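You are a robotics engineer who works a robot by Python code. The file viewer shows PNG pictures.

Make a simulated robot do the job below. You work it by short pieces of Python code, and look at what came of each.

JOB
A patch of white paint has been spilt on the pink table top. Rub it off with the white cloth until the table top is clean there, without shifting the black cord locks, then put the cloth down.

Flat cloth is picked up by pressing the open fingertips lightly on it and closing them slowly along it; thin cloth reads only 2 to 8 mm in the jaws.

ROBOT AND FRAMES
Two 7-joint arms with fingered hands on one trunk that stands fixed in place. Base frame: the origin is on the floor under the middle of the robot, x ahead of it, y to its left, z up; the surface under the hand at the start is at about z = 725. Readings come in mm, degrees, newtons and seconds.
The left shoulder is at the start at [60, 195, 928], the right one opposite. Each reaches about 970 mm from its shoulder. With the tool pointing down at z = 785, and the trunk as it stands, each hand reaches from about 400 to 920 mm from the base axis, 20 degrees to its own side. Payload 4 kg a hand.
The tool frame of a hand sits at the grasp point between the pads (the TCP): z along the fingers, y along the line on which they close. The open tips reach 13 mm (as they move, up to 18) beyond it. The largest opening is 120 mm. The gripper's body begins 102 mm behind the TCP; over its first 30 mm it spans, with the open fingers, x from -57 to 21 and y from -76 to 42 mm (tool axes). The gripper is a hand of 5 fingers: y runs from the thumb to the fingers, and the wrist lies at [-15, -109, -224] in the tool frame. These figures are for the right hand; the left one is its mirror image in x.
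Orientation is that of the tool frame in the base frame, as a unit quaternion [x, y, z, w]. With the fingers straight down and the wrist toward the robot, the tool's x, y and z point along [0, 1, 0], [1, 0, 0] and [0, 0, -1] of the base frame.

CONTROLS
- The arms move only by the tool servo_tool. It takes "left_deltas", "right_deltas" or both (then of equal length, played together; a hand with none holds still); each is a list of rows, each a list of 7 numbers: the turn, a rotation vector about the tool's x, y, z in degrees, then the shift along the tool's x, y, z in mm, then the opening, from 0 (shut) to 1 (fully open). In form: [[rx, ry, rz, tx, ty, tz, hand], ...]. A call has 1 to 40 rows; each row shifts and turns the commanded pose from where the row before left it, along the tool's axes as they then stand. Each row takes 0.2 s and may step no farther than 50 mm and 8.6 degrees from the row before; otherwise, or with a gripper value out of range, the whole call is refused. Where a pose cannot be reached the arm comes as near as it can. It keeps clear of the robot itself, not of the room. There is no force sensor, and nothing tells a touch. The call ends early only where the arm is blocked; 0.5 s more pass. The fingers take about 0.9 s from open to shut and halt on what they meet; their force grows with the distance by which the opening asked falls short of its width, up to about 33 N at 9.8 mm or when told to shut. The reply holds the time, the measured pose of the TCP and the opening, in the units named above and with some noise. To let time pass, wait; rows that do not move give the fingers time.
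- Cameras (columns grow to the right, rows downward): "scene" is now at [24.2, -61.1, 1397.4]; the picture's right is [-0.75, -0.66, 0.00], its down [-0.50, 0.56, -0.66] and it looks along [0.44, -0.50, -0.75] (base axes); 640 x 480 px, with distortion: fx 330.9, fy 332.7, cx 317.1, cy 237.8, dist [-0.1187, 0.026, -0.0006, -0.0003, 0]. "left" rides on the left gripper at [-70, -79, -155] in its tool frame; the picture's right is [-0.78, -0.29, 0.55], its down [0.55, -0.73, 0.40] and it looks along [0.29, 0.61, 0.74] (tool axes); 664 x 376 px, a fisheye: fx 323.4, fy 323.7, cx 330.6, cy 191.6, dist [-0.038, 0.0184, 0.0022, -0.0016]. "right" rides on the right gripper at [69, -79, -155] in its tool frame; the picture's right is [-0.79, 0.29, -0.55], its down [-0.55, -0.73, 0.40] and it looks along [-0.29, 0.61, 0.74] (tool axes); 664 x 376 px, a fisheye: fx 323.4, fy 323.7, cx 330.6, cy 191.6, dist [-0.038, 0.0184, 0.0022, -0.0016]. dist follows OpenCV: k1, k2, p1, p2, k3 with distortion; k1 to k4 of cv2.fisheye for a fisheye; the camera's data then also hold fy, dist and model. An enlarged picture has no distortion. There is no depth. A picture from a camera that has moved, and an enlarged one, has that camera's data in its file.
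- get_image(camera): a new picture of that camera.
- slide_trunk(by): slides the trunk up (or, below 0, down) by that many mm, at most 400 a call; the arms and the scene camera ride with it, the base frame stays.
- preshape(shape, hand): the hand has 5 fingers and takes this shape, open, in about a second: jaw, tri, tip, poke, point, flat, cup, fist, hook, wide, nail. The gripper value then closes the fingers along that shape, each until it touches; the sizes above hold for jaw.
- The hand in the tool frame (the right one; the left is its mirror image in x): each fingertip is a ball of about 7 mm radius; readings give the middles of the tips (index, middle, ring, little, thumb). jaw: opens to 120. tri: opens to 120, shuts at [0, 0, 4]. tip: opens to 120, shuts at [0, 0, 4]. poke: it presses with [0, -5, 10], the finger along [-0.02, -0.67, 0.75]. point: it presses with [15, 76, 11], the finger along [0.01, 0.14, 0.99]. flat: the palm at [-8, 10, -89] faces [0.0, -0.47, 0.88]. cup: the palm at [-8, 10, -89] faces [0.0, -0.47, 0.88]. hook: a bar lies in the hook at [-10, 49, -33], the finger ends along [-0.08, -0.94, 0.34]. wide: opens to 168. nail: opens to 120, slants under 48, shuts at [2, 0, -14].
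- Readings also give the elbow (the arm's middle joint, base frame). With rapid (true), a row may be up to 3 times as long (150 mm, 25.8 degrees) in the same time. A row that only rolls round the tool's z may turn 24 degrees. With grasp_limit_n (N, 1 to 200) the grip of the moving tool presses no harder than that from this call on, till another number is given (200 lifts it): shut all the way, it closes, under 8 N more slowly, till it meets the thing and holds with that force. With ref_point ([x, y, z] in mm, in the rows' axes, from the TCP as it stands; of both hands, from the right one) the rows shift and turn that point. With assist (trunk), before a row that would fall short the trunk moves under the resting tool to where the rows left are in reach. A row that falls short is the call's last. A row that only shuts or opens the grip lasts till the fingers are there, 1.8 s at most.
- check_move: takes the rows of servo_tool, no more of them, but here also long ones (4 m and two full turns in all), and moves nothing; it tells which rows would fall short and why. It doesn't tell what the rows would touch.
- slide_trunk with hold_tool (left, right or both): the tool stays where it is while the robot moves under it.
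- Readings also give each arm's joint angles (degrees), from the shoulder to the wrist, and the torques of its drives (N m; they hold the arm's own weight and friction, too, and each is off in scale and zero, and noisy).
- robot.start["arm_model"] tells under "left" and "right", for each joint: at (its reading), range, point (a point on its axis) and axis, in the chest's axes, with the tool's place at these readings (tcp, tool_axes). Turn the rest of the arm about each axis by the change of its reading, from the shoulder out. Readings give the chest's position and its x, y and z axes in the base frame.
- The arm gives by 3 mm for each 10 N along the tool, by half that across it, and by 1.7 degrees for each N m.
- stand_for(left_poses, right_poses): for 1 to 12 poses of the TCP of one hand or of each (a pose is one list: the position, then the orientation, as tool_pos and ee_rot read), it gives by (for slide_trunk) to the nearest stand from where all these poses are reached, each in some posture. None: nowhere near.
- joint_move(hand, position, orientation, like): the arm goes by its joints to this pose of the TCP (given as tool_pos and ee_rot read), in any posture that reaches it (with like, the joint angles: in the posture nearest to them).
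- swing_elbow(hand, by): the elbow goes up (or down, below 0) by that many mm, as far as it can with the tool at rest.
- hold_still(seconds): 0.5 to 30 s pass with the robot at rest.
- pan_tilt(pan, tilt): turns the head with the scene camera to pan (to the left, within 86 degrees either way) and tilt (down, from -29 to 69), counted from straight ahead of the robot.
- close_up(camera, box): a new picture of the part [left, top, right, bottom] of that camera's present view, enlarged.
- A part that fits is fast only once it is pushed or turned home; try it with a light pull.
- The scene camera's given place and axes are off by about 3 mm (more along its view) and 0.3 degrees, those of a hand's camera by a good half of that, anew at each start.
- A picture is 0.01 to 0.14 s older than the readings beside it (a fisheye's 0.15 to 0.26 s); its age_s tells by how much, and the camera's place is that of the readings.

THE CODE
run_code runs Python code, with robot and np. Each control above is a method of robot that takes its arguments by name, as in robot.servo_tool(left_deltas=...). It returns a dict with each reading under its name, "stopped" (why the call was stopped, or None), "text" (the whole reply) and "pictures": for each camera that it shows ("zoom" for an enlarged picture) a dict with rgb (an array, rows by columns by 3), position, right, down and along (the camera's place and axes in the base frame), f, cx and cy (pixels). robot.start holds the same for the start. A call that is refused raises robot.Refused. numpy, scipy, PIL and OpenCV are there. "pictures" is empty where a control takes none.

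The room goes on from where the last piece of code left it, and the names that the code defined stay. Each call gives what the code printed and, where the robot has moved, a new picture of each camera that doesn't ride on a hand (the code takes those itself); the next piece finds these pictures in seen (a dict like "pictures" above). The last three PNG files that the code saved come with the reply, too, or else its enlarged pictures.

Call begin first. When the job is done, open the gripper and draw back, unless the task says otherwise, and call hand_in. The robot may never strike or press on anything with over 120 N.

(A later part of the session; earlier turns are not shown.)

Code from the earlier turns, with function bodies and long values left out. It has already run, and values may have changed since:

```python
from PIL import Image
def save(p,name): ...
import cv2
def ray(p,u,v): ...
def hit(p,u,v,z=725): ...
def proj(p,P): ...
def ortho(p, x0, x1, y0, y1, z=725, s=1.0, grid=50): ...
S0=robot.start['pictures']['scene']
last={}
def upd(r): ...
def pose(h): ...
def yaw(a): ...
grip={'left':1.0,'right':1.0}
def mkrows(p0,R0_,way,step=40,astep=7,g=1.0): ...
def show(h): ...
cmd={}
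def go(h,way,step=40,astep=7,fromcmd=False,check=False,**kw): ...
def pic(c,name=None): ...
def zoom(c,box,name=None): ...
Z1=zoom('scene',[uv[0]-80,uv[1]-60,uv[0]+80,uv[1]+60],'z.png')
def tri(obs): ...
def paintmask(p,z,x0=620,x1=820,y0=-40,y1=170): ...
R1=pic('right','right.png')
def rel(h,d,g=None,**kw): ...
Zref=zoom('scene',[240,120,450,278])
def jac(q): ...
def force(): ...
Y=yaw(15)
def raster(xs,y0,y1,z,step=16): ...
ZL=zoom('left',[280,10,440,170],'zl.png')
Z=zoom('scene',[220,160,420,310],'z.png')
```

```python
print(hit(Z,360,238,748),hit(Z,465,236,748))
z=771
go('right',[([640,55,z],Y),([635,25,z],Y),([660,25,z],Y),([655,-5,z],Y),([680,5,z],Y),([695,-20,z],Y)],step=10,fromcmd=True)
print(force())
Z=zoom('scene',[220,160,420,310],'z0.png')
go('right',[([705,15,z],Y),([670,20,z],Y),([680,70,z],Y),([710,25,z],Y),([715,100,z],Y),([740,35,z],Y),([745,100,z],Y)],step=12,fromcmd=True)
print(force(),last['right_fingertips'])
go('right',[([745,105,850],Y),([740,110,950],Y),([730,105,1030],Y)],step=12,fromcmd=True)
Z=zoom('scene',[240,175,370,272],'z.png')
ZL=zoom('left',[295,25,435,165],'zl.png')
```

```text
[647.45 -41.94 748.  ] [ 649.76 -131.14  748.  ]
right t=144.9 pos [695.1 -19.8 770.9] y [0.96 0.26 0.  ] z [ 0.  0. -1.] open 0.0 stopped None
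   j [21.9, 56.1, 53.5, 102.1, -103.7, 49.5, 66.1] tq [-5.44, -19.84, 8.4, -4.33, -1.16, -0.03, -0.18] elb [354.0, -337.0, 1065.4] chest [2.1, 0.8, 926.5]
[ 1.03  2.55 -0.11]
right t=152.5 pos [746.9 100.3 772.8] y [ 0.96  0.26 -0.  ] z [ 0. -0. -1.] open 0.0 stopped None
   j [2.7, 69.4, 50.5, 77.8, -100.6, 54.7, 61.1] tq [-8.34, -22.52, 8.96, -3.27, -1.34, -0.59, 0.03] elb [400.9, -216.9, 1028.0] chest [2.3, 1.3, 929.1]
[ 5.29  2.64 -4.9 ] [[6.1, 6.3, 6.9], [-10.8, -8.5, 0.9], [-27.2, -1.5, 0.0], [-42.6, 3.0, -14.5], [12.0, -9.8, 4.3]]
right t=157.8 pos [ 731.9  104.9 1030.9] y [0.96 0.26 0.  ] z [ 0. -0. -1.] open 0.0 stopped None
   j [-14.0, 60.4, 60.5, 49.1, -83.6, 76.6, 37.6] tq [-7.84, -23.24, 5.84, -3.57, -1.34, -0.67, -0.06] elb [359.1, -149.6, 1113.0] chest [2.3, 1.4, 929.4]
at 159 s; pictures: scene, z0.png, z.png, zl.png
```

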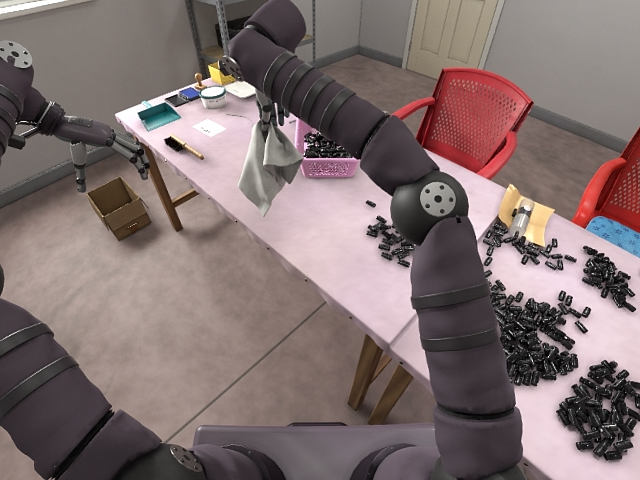

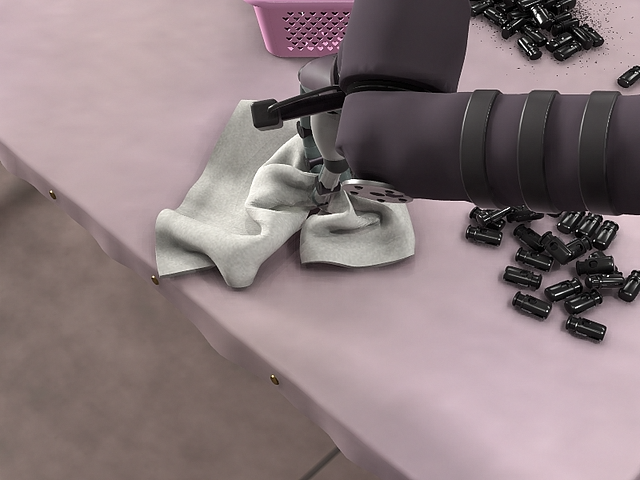

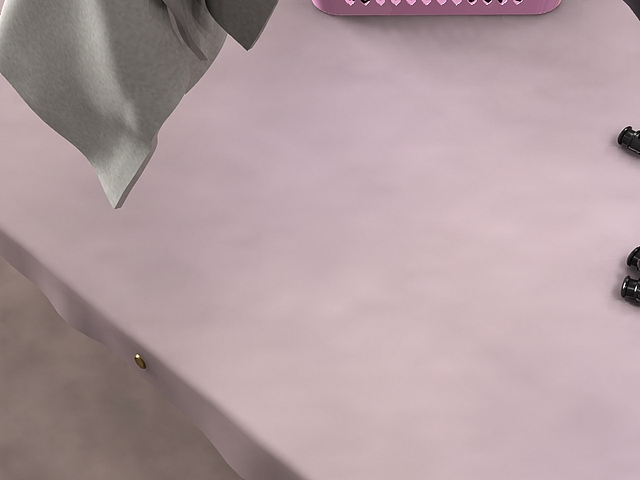

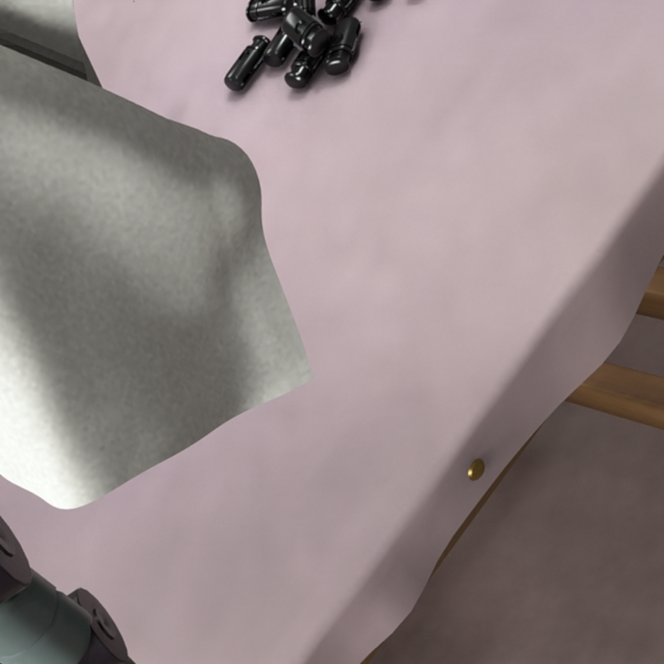

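```python
go('right',[([700,-20,1080],yaw(5)),([680,-150,1090],yaw(0))],step=20,fromcmd=True)
Za=zoom('scene',[240,178,346,258],'z.png')
Zb=zoom('left',[315,60,405,150])
def enh(p,box=(600,830,-50,180)):
    im=ortho(p,*box,z=742,s=2.4,grid=0).astype(np.float32)
    b=cv2.GaussianBlur(im,(0,0),2)
    sat=(b[...,0]+b[...,2])/2/np.maximum(b[...,1],1)
    m=np.median(sat)
    a=np.clip(128-(sat-m)*2500,0,255)
    l=b.mean(2);a2=np.clip(128+(l-cv2.GaussianBlur(l,(0,0),30))*14,0,255)
    return np.vstack([a,a2]).astype(np.uint8)
Image.fromarray(np.hstack([enh(Za),enh(Zb),enh(Z1)])).resize((1240,828)).save('o.png')
save(Zb,'zl.png')
```

```text
right t=162.1 pos [ 682.5 -149.8 1090.3] y [1.   0.01 0.  ] z [ 0.   -0.01 -1.  ] open 0.0 stopped None
   j [20.8, 35.1, 70.0, 76.6, -72.4, 76.4, 42.9] tq [-5.92, -18.99, 7.63, -5.27, -1.36, -0.77, -0.02] elb [272.6, -332.0, 1179.7] chest [1.5, 0.4, 927.8]
at 164 s; pictures: scene, z.png, o.png, zl.png
```

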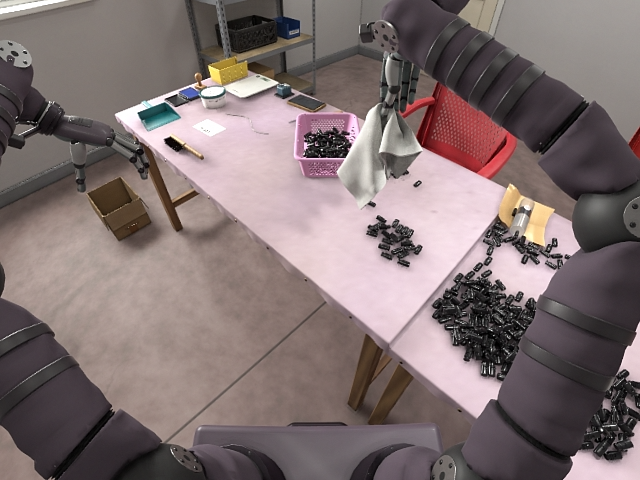

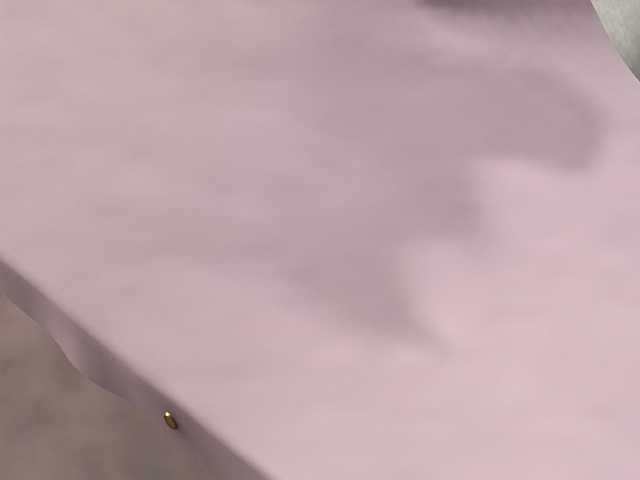

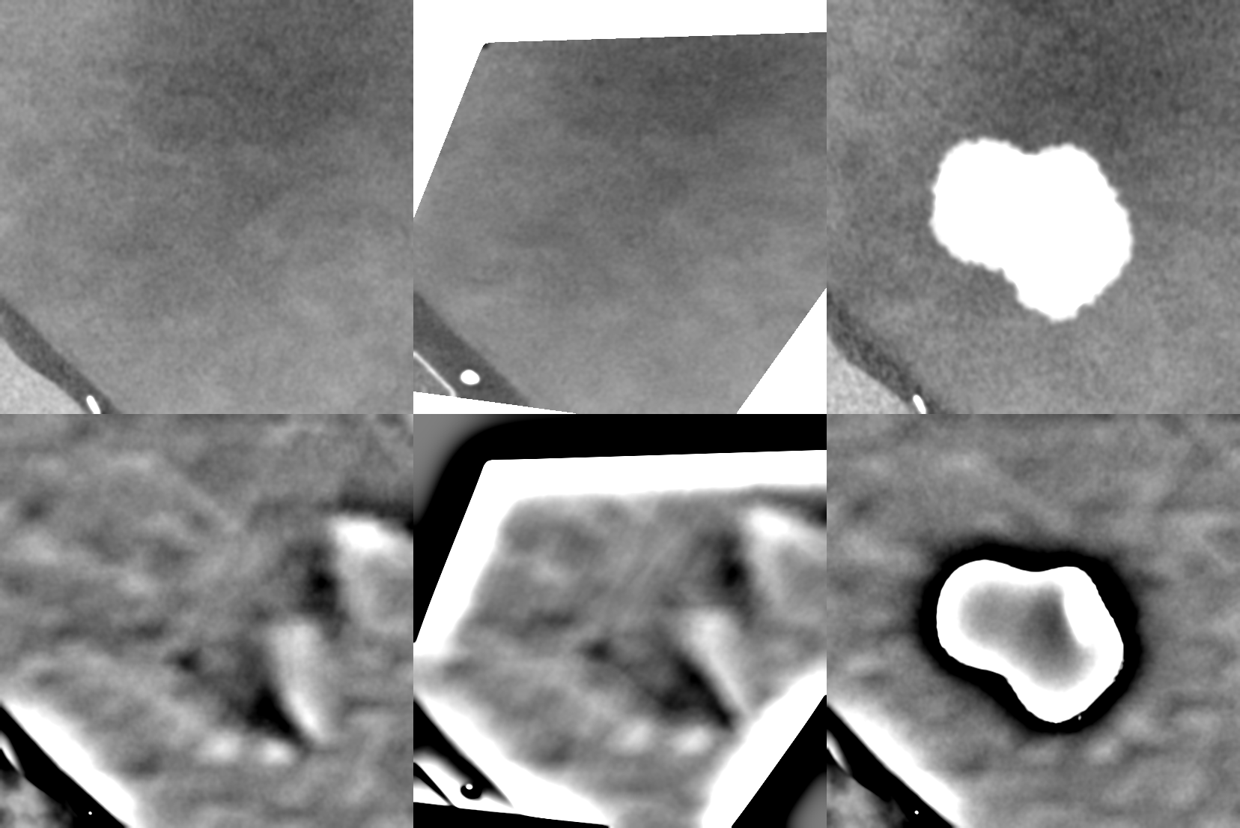

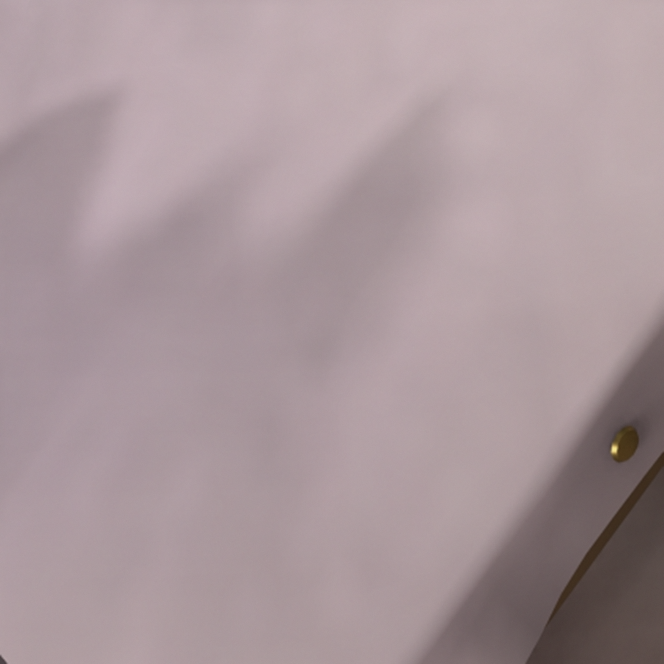

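```python
back=[([500,-480,1090],yaw(-35)),([250,-700,1090],yaw(-70)),([55,-780,1070],yaw(-120))]
go('right',back+[([50,-795,980],yaw(-135)),([15,-760,760],yaw(-135))],check=True,step=150,astep=25)
go('right',back,step=25,astep=4)
print(last['right_fingertips'])
Zc=zoom('scene',[240,120,450,278],'z0.png')
upd(robot.pan_tilt(pan=-75,tilt=45))
R10=pic('right','right.png')
```

```text
every row is in reach
right fingertips at the last pose, as now bent (base frame): [[12.0, -765.0, 750.0], [8.0, -742.0, 756.0], [-7.0, -734.0, 757.0], [-21.0, -726.0, 772.0], [26.0, -755.0, 752.0]]
right t=175.6 pos [  51.7 -777.7 1065.9] y [-0.51 -0.86 -0.  ] z [-0.  0. -1.] open 0.0 stopped None
   j [102.1, -6.6, 23.6, 82.5, -29.8, 58.4, 51.7] tq [0.33, -15.49, -0.31, -9.63, -1.51, -0.47, -0.01] elb [75.2, -316.9, 1259.0] chest [1.3, 0.4, 927.5]
[[8.7, 7.8, 9.0], [-10.8, -1.8, 4.4], [-27.2, -1.5, 0.0], [-42.6, 3.0, -14.5], [5.4, -9.4, 4.9]]
at 179 s; pictures: scene, z0.png, right.png
```

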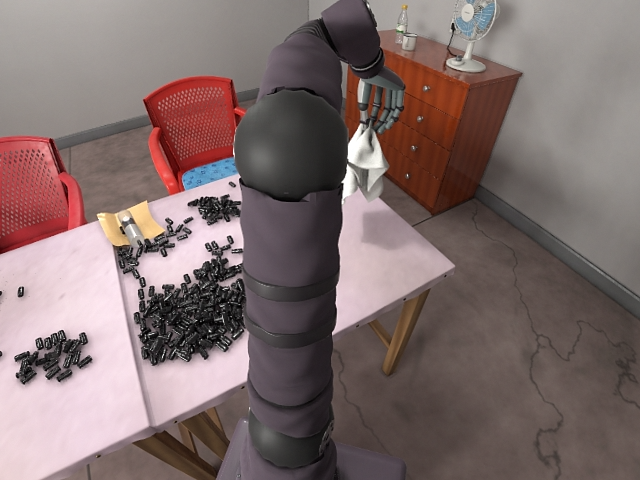

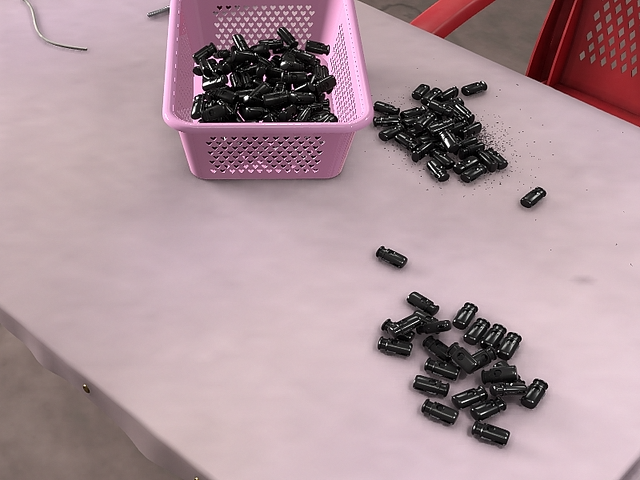

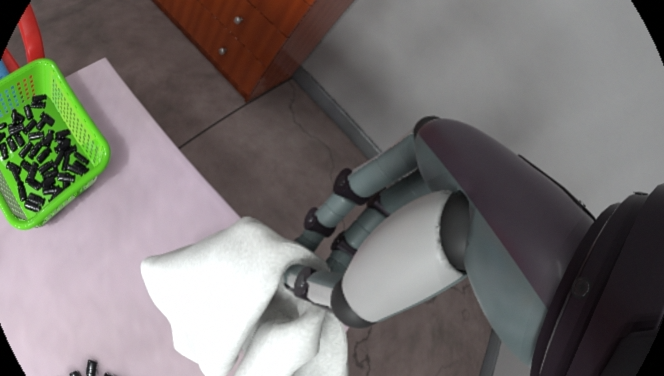

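```python
Y2=yaw(-135)
go('right',[([55,-810,980],Y2),([45,-800,900],Y2),([22,-772,810],Y2),([14,-762,765],Y2)],step=12,astep=4)
R11=pic('right','right.png')
Z=zoom('scene',[300,160,480,310],'z.png')
```

```text
right t=184.9 pos [  13.7 -760.4  768.8] y [-0.71 -0.71 -0.  ] z [-0.  0. -1.] open 0.0 stopped None
   j [108.3, 7.6, 24.6, 118.1, -77.6, 32.7, 115.9] tq [0.5, -16.13, 0.15, -6.22, -0.51, 0.29, 0.02] elb [47.5, -389.9, 1224.3] chest [1.1, 0.4, 928.0]
at 185 s; pictures: scene, right.png, z.png
```

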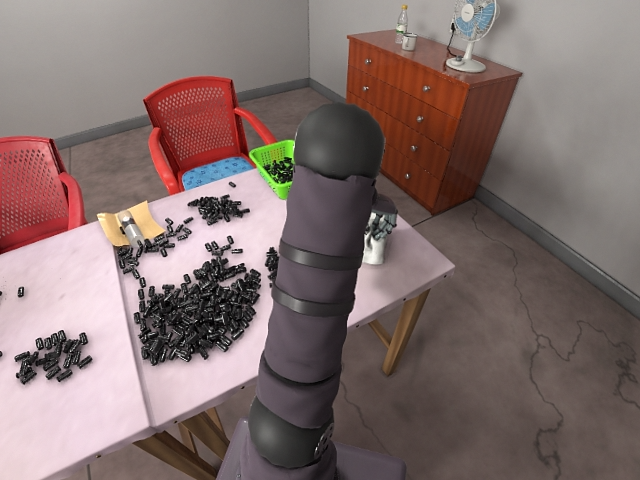

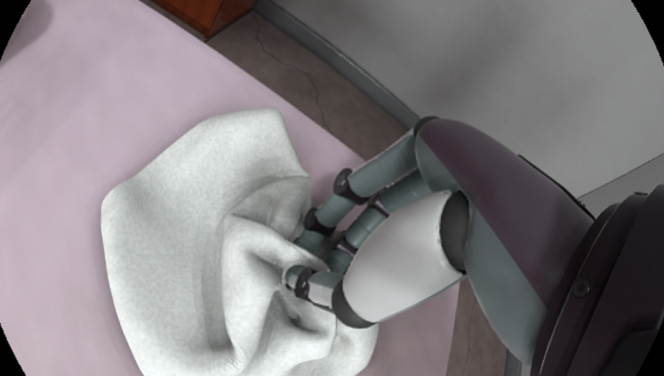

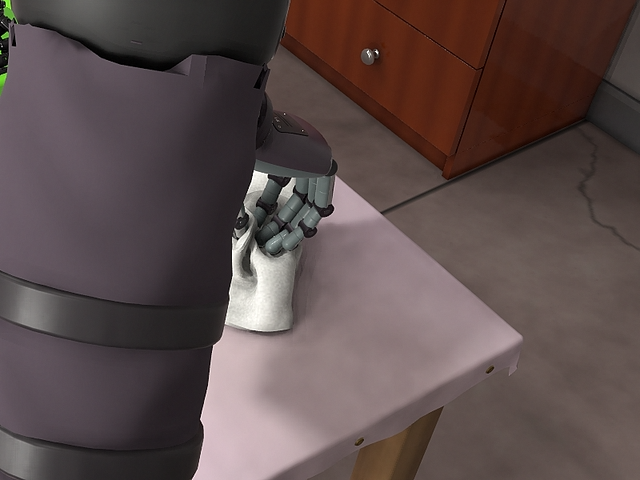

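```python
rows=[[0,0,0,0,0,0,float(g)] for g in np.linspace(0.05,0.55,8)]+[[0,0,0,0,0,0,0.55]]*3
upd(robot.servo_tool(right_deltas=rows));grip['right']=0.55
go('right',[([14,-762,830],Y2,0.55,8),([14,-762,920],Y2,1.0,18)],fromcmd=True)
R12=pic('right','right.png')
Z=zoom('scene',[300,160,480,310],'z.png')
```

```text
right t=192.3 pos [  14.9 -761.8  919.9] y [-0.71 -0.71 -0.  ] z [-0.  0. -1.] open 119.8 stopped None
   j [104.8, -4.6, 23.2, 105.6, -45.3, 44.5, 82.4] tq [-0.12, -15.99, -0.35, -8.73, -1.14, -0.08, -0.09] elb [74.9, -323.6, 1259.2] chest [1.2, 0.4, 928.0]
at 192 s; pictures: scene, right.png, z.png
```

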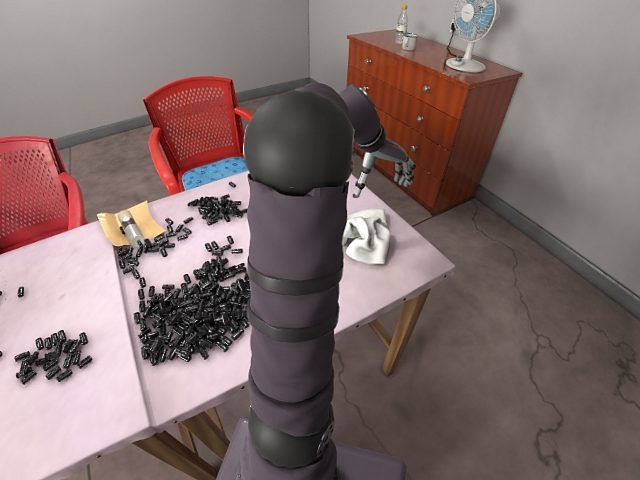

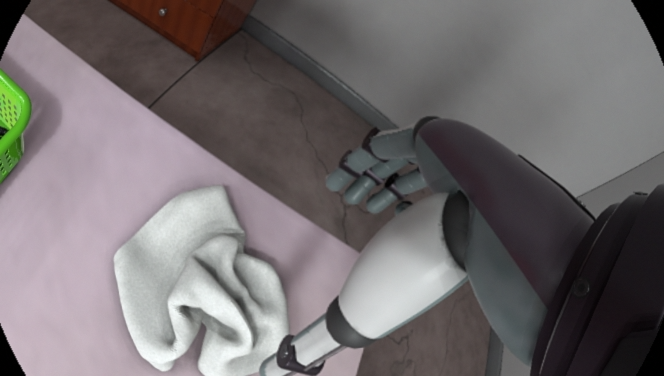

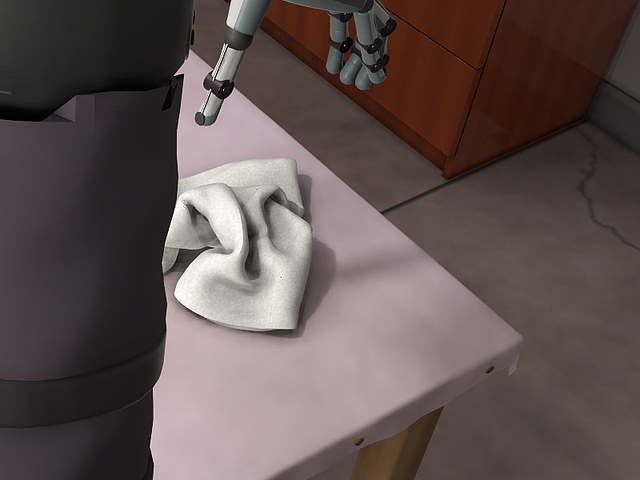

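```python
go('right',[([120,-670,980],yaw(-95)),([250,-530,1000],yaw(-60))])
R13=pic('right')
go('right',[([366,-438,945],yaw(0))])
upd(robot.pan_tilt(pan=-48.4,tilt=48.3))
Se=pic('scene')
Image.fromarray(np.hstack([S0['rgb'],Se['rgb']])).save('a.png')
Image.fromarray(np.hstack([R1['rgb'],R13['rgb']])).save('b.png')
upd(robot.pan_tilt(pan=0,tilt=48))
Ze=zoom('scene',[240,120,450,278])
Image.fromarray(np.hstack([Zref['rgb'],Ze['rgb']])).save('c.png')
```

```text
right t=195.8 pos [ 249.4 -529.4 1000.8] y [ 0.5  -0.87  0.01] z [ 0.   -0.01 -1.  ] open 119.8 stopped None
   j [64.0, -37.2, 18.4, 126.4, -14.8, 38.2, 19.9] tq [0.2, -4.96, 0.89, -9.64, -1.16, -0.99, 0.0] elb [-10.9, -137.5, 1271.4] chest [1.4, 0.2, 928.4]
right t=198.2 pos [ 365.2 -437.1  945.9] y [ 1.  0. -0.] z [-0.  0. -1.] open 119.8 stopped None
   j [22.7, -24.5, -1.1, 124.3, -1.3, 38.9, -30.0] tq [-0.95, -6.11, 3.2, -8.44, -0.48, -0.89, -0.09] elb [-45.6, -272.3, 1257.3] chest [1.3, -0.0, 928.9]
at 201 s; pictures: scene, a.png, b.png, c.png
```

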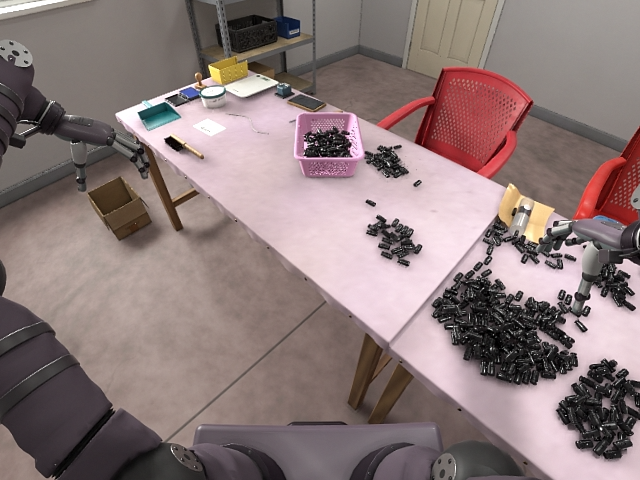

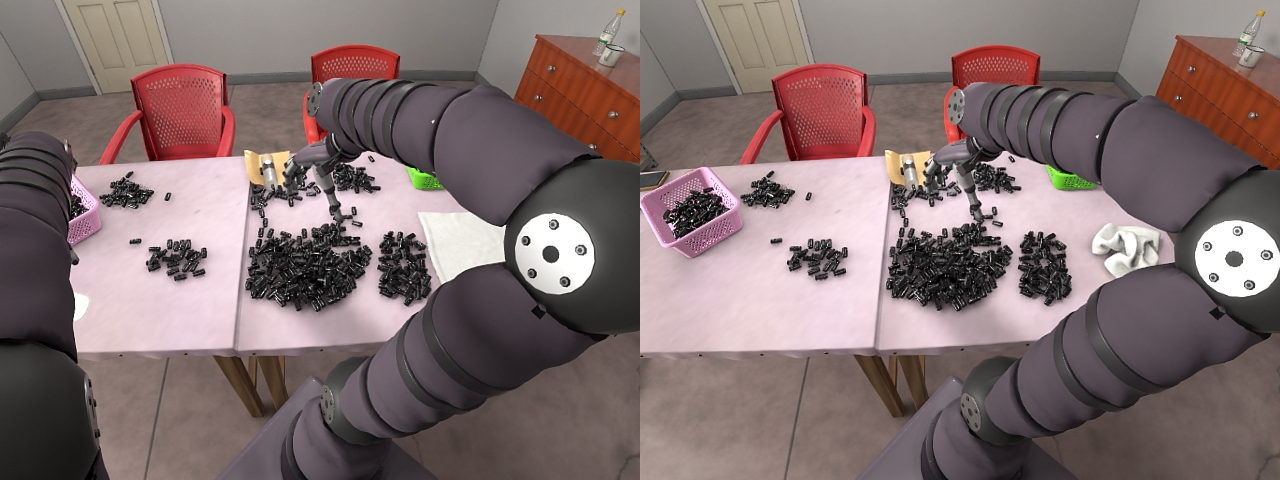

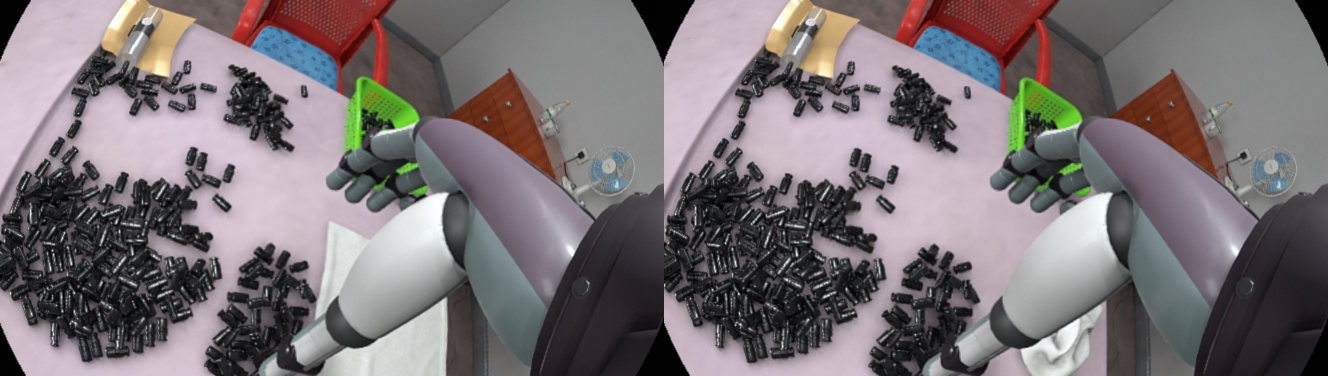

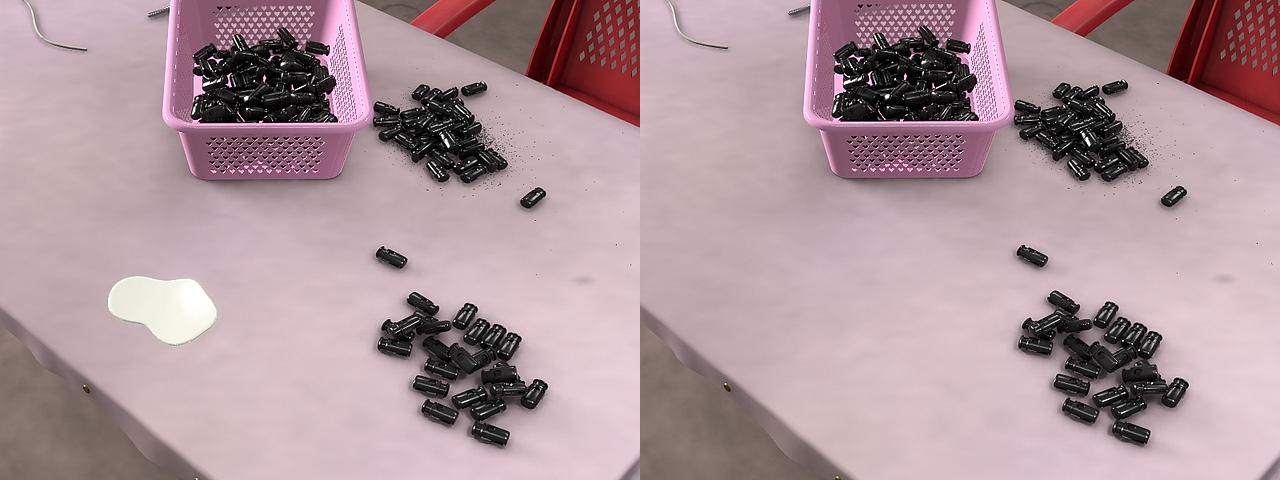

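Request:
hand_in()

```text
Handed in.
```

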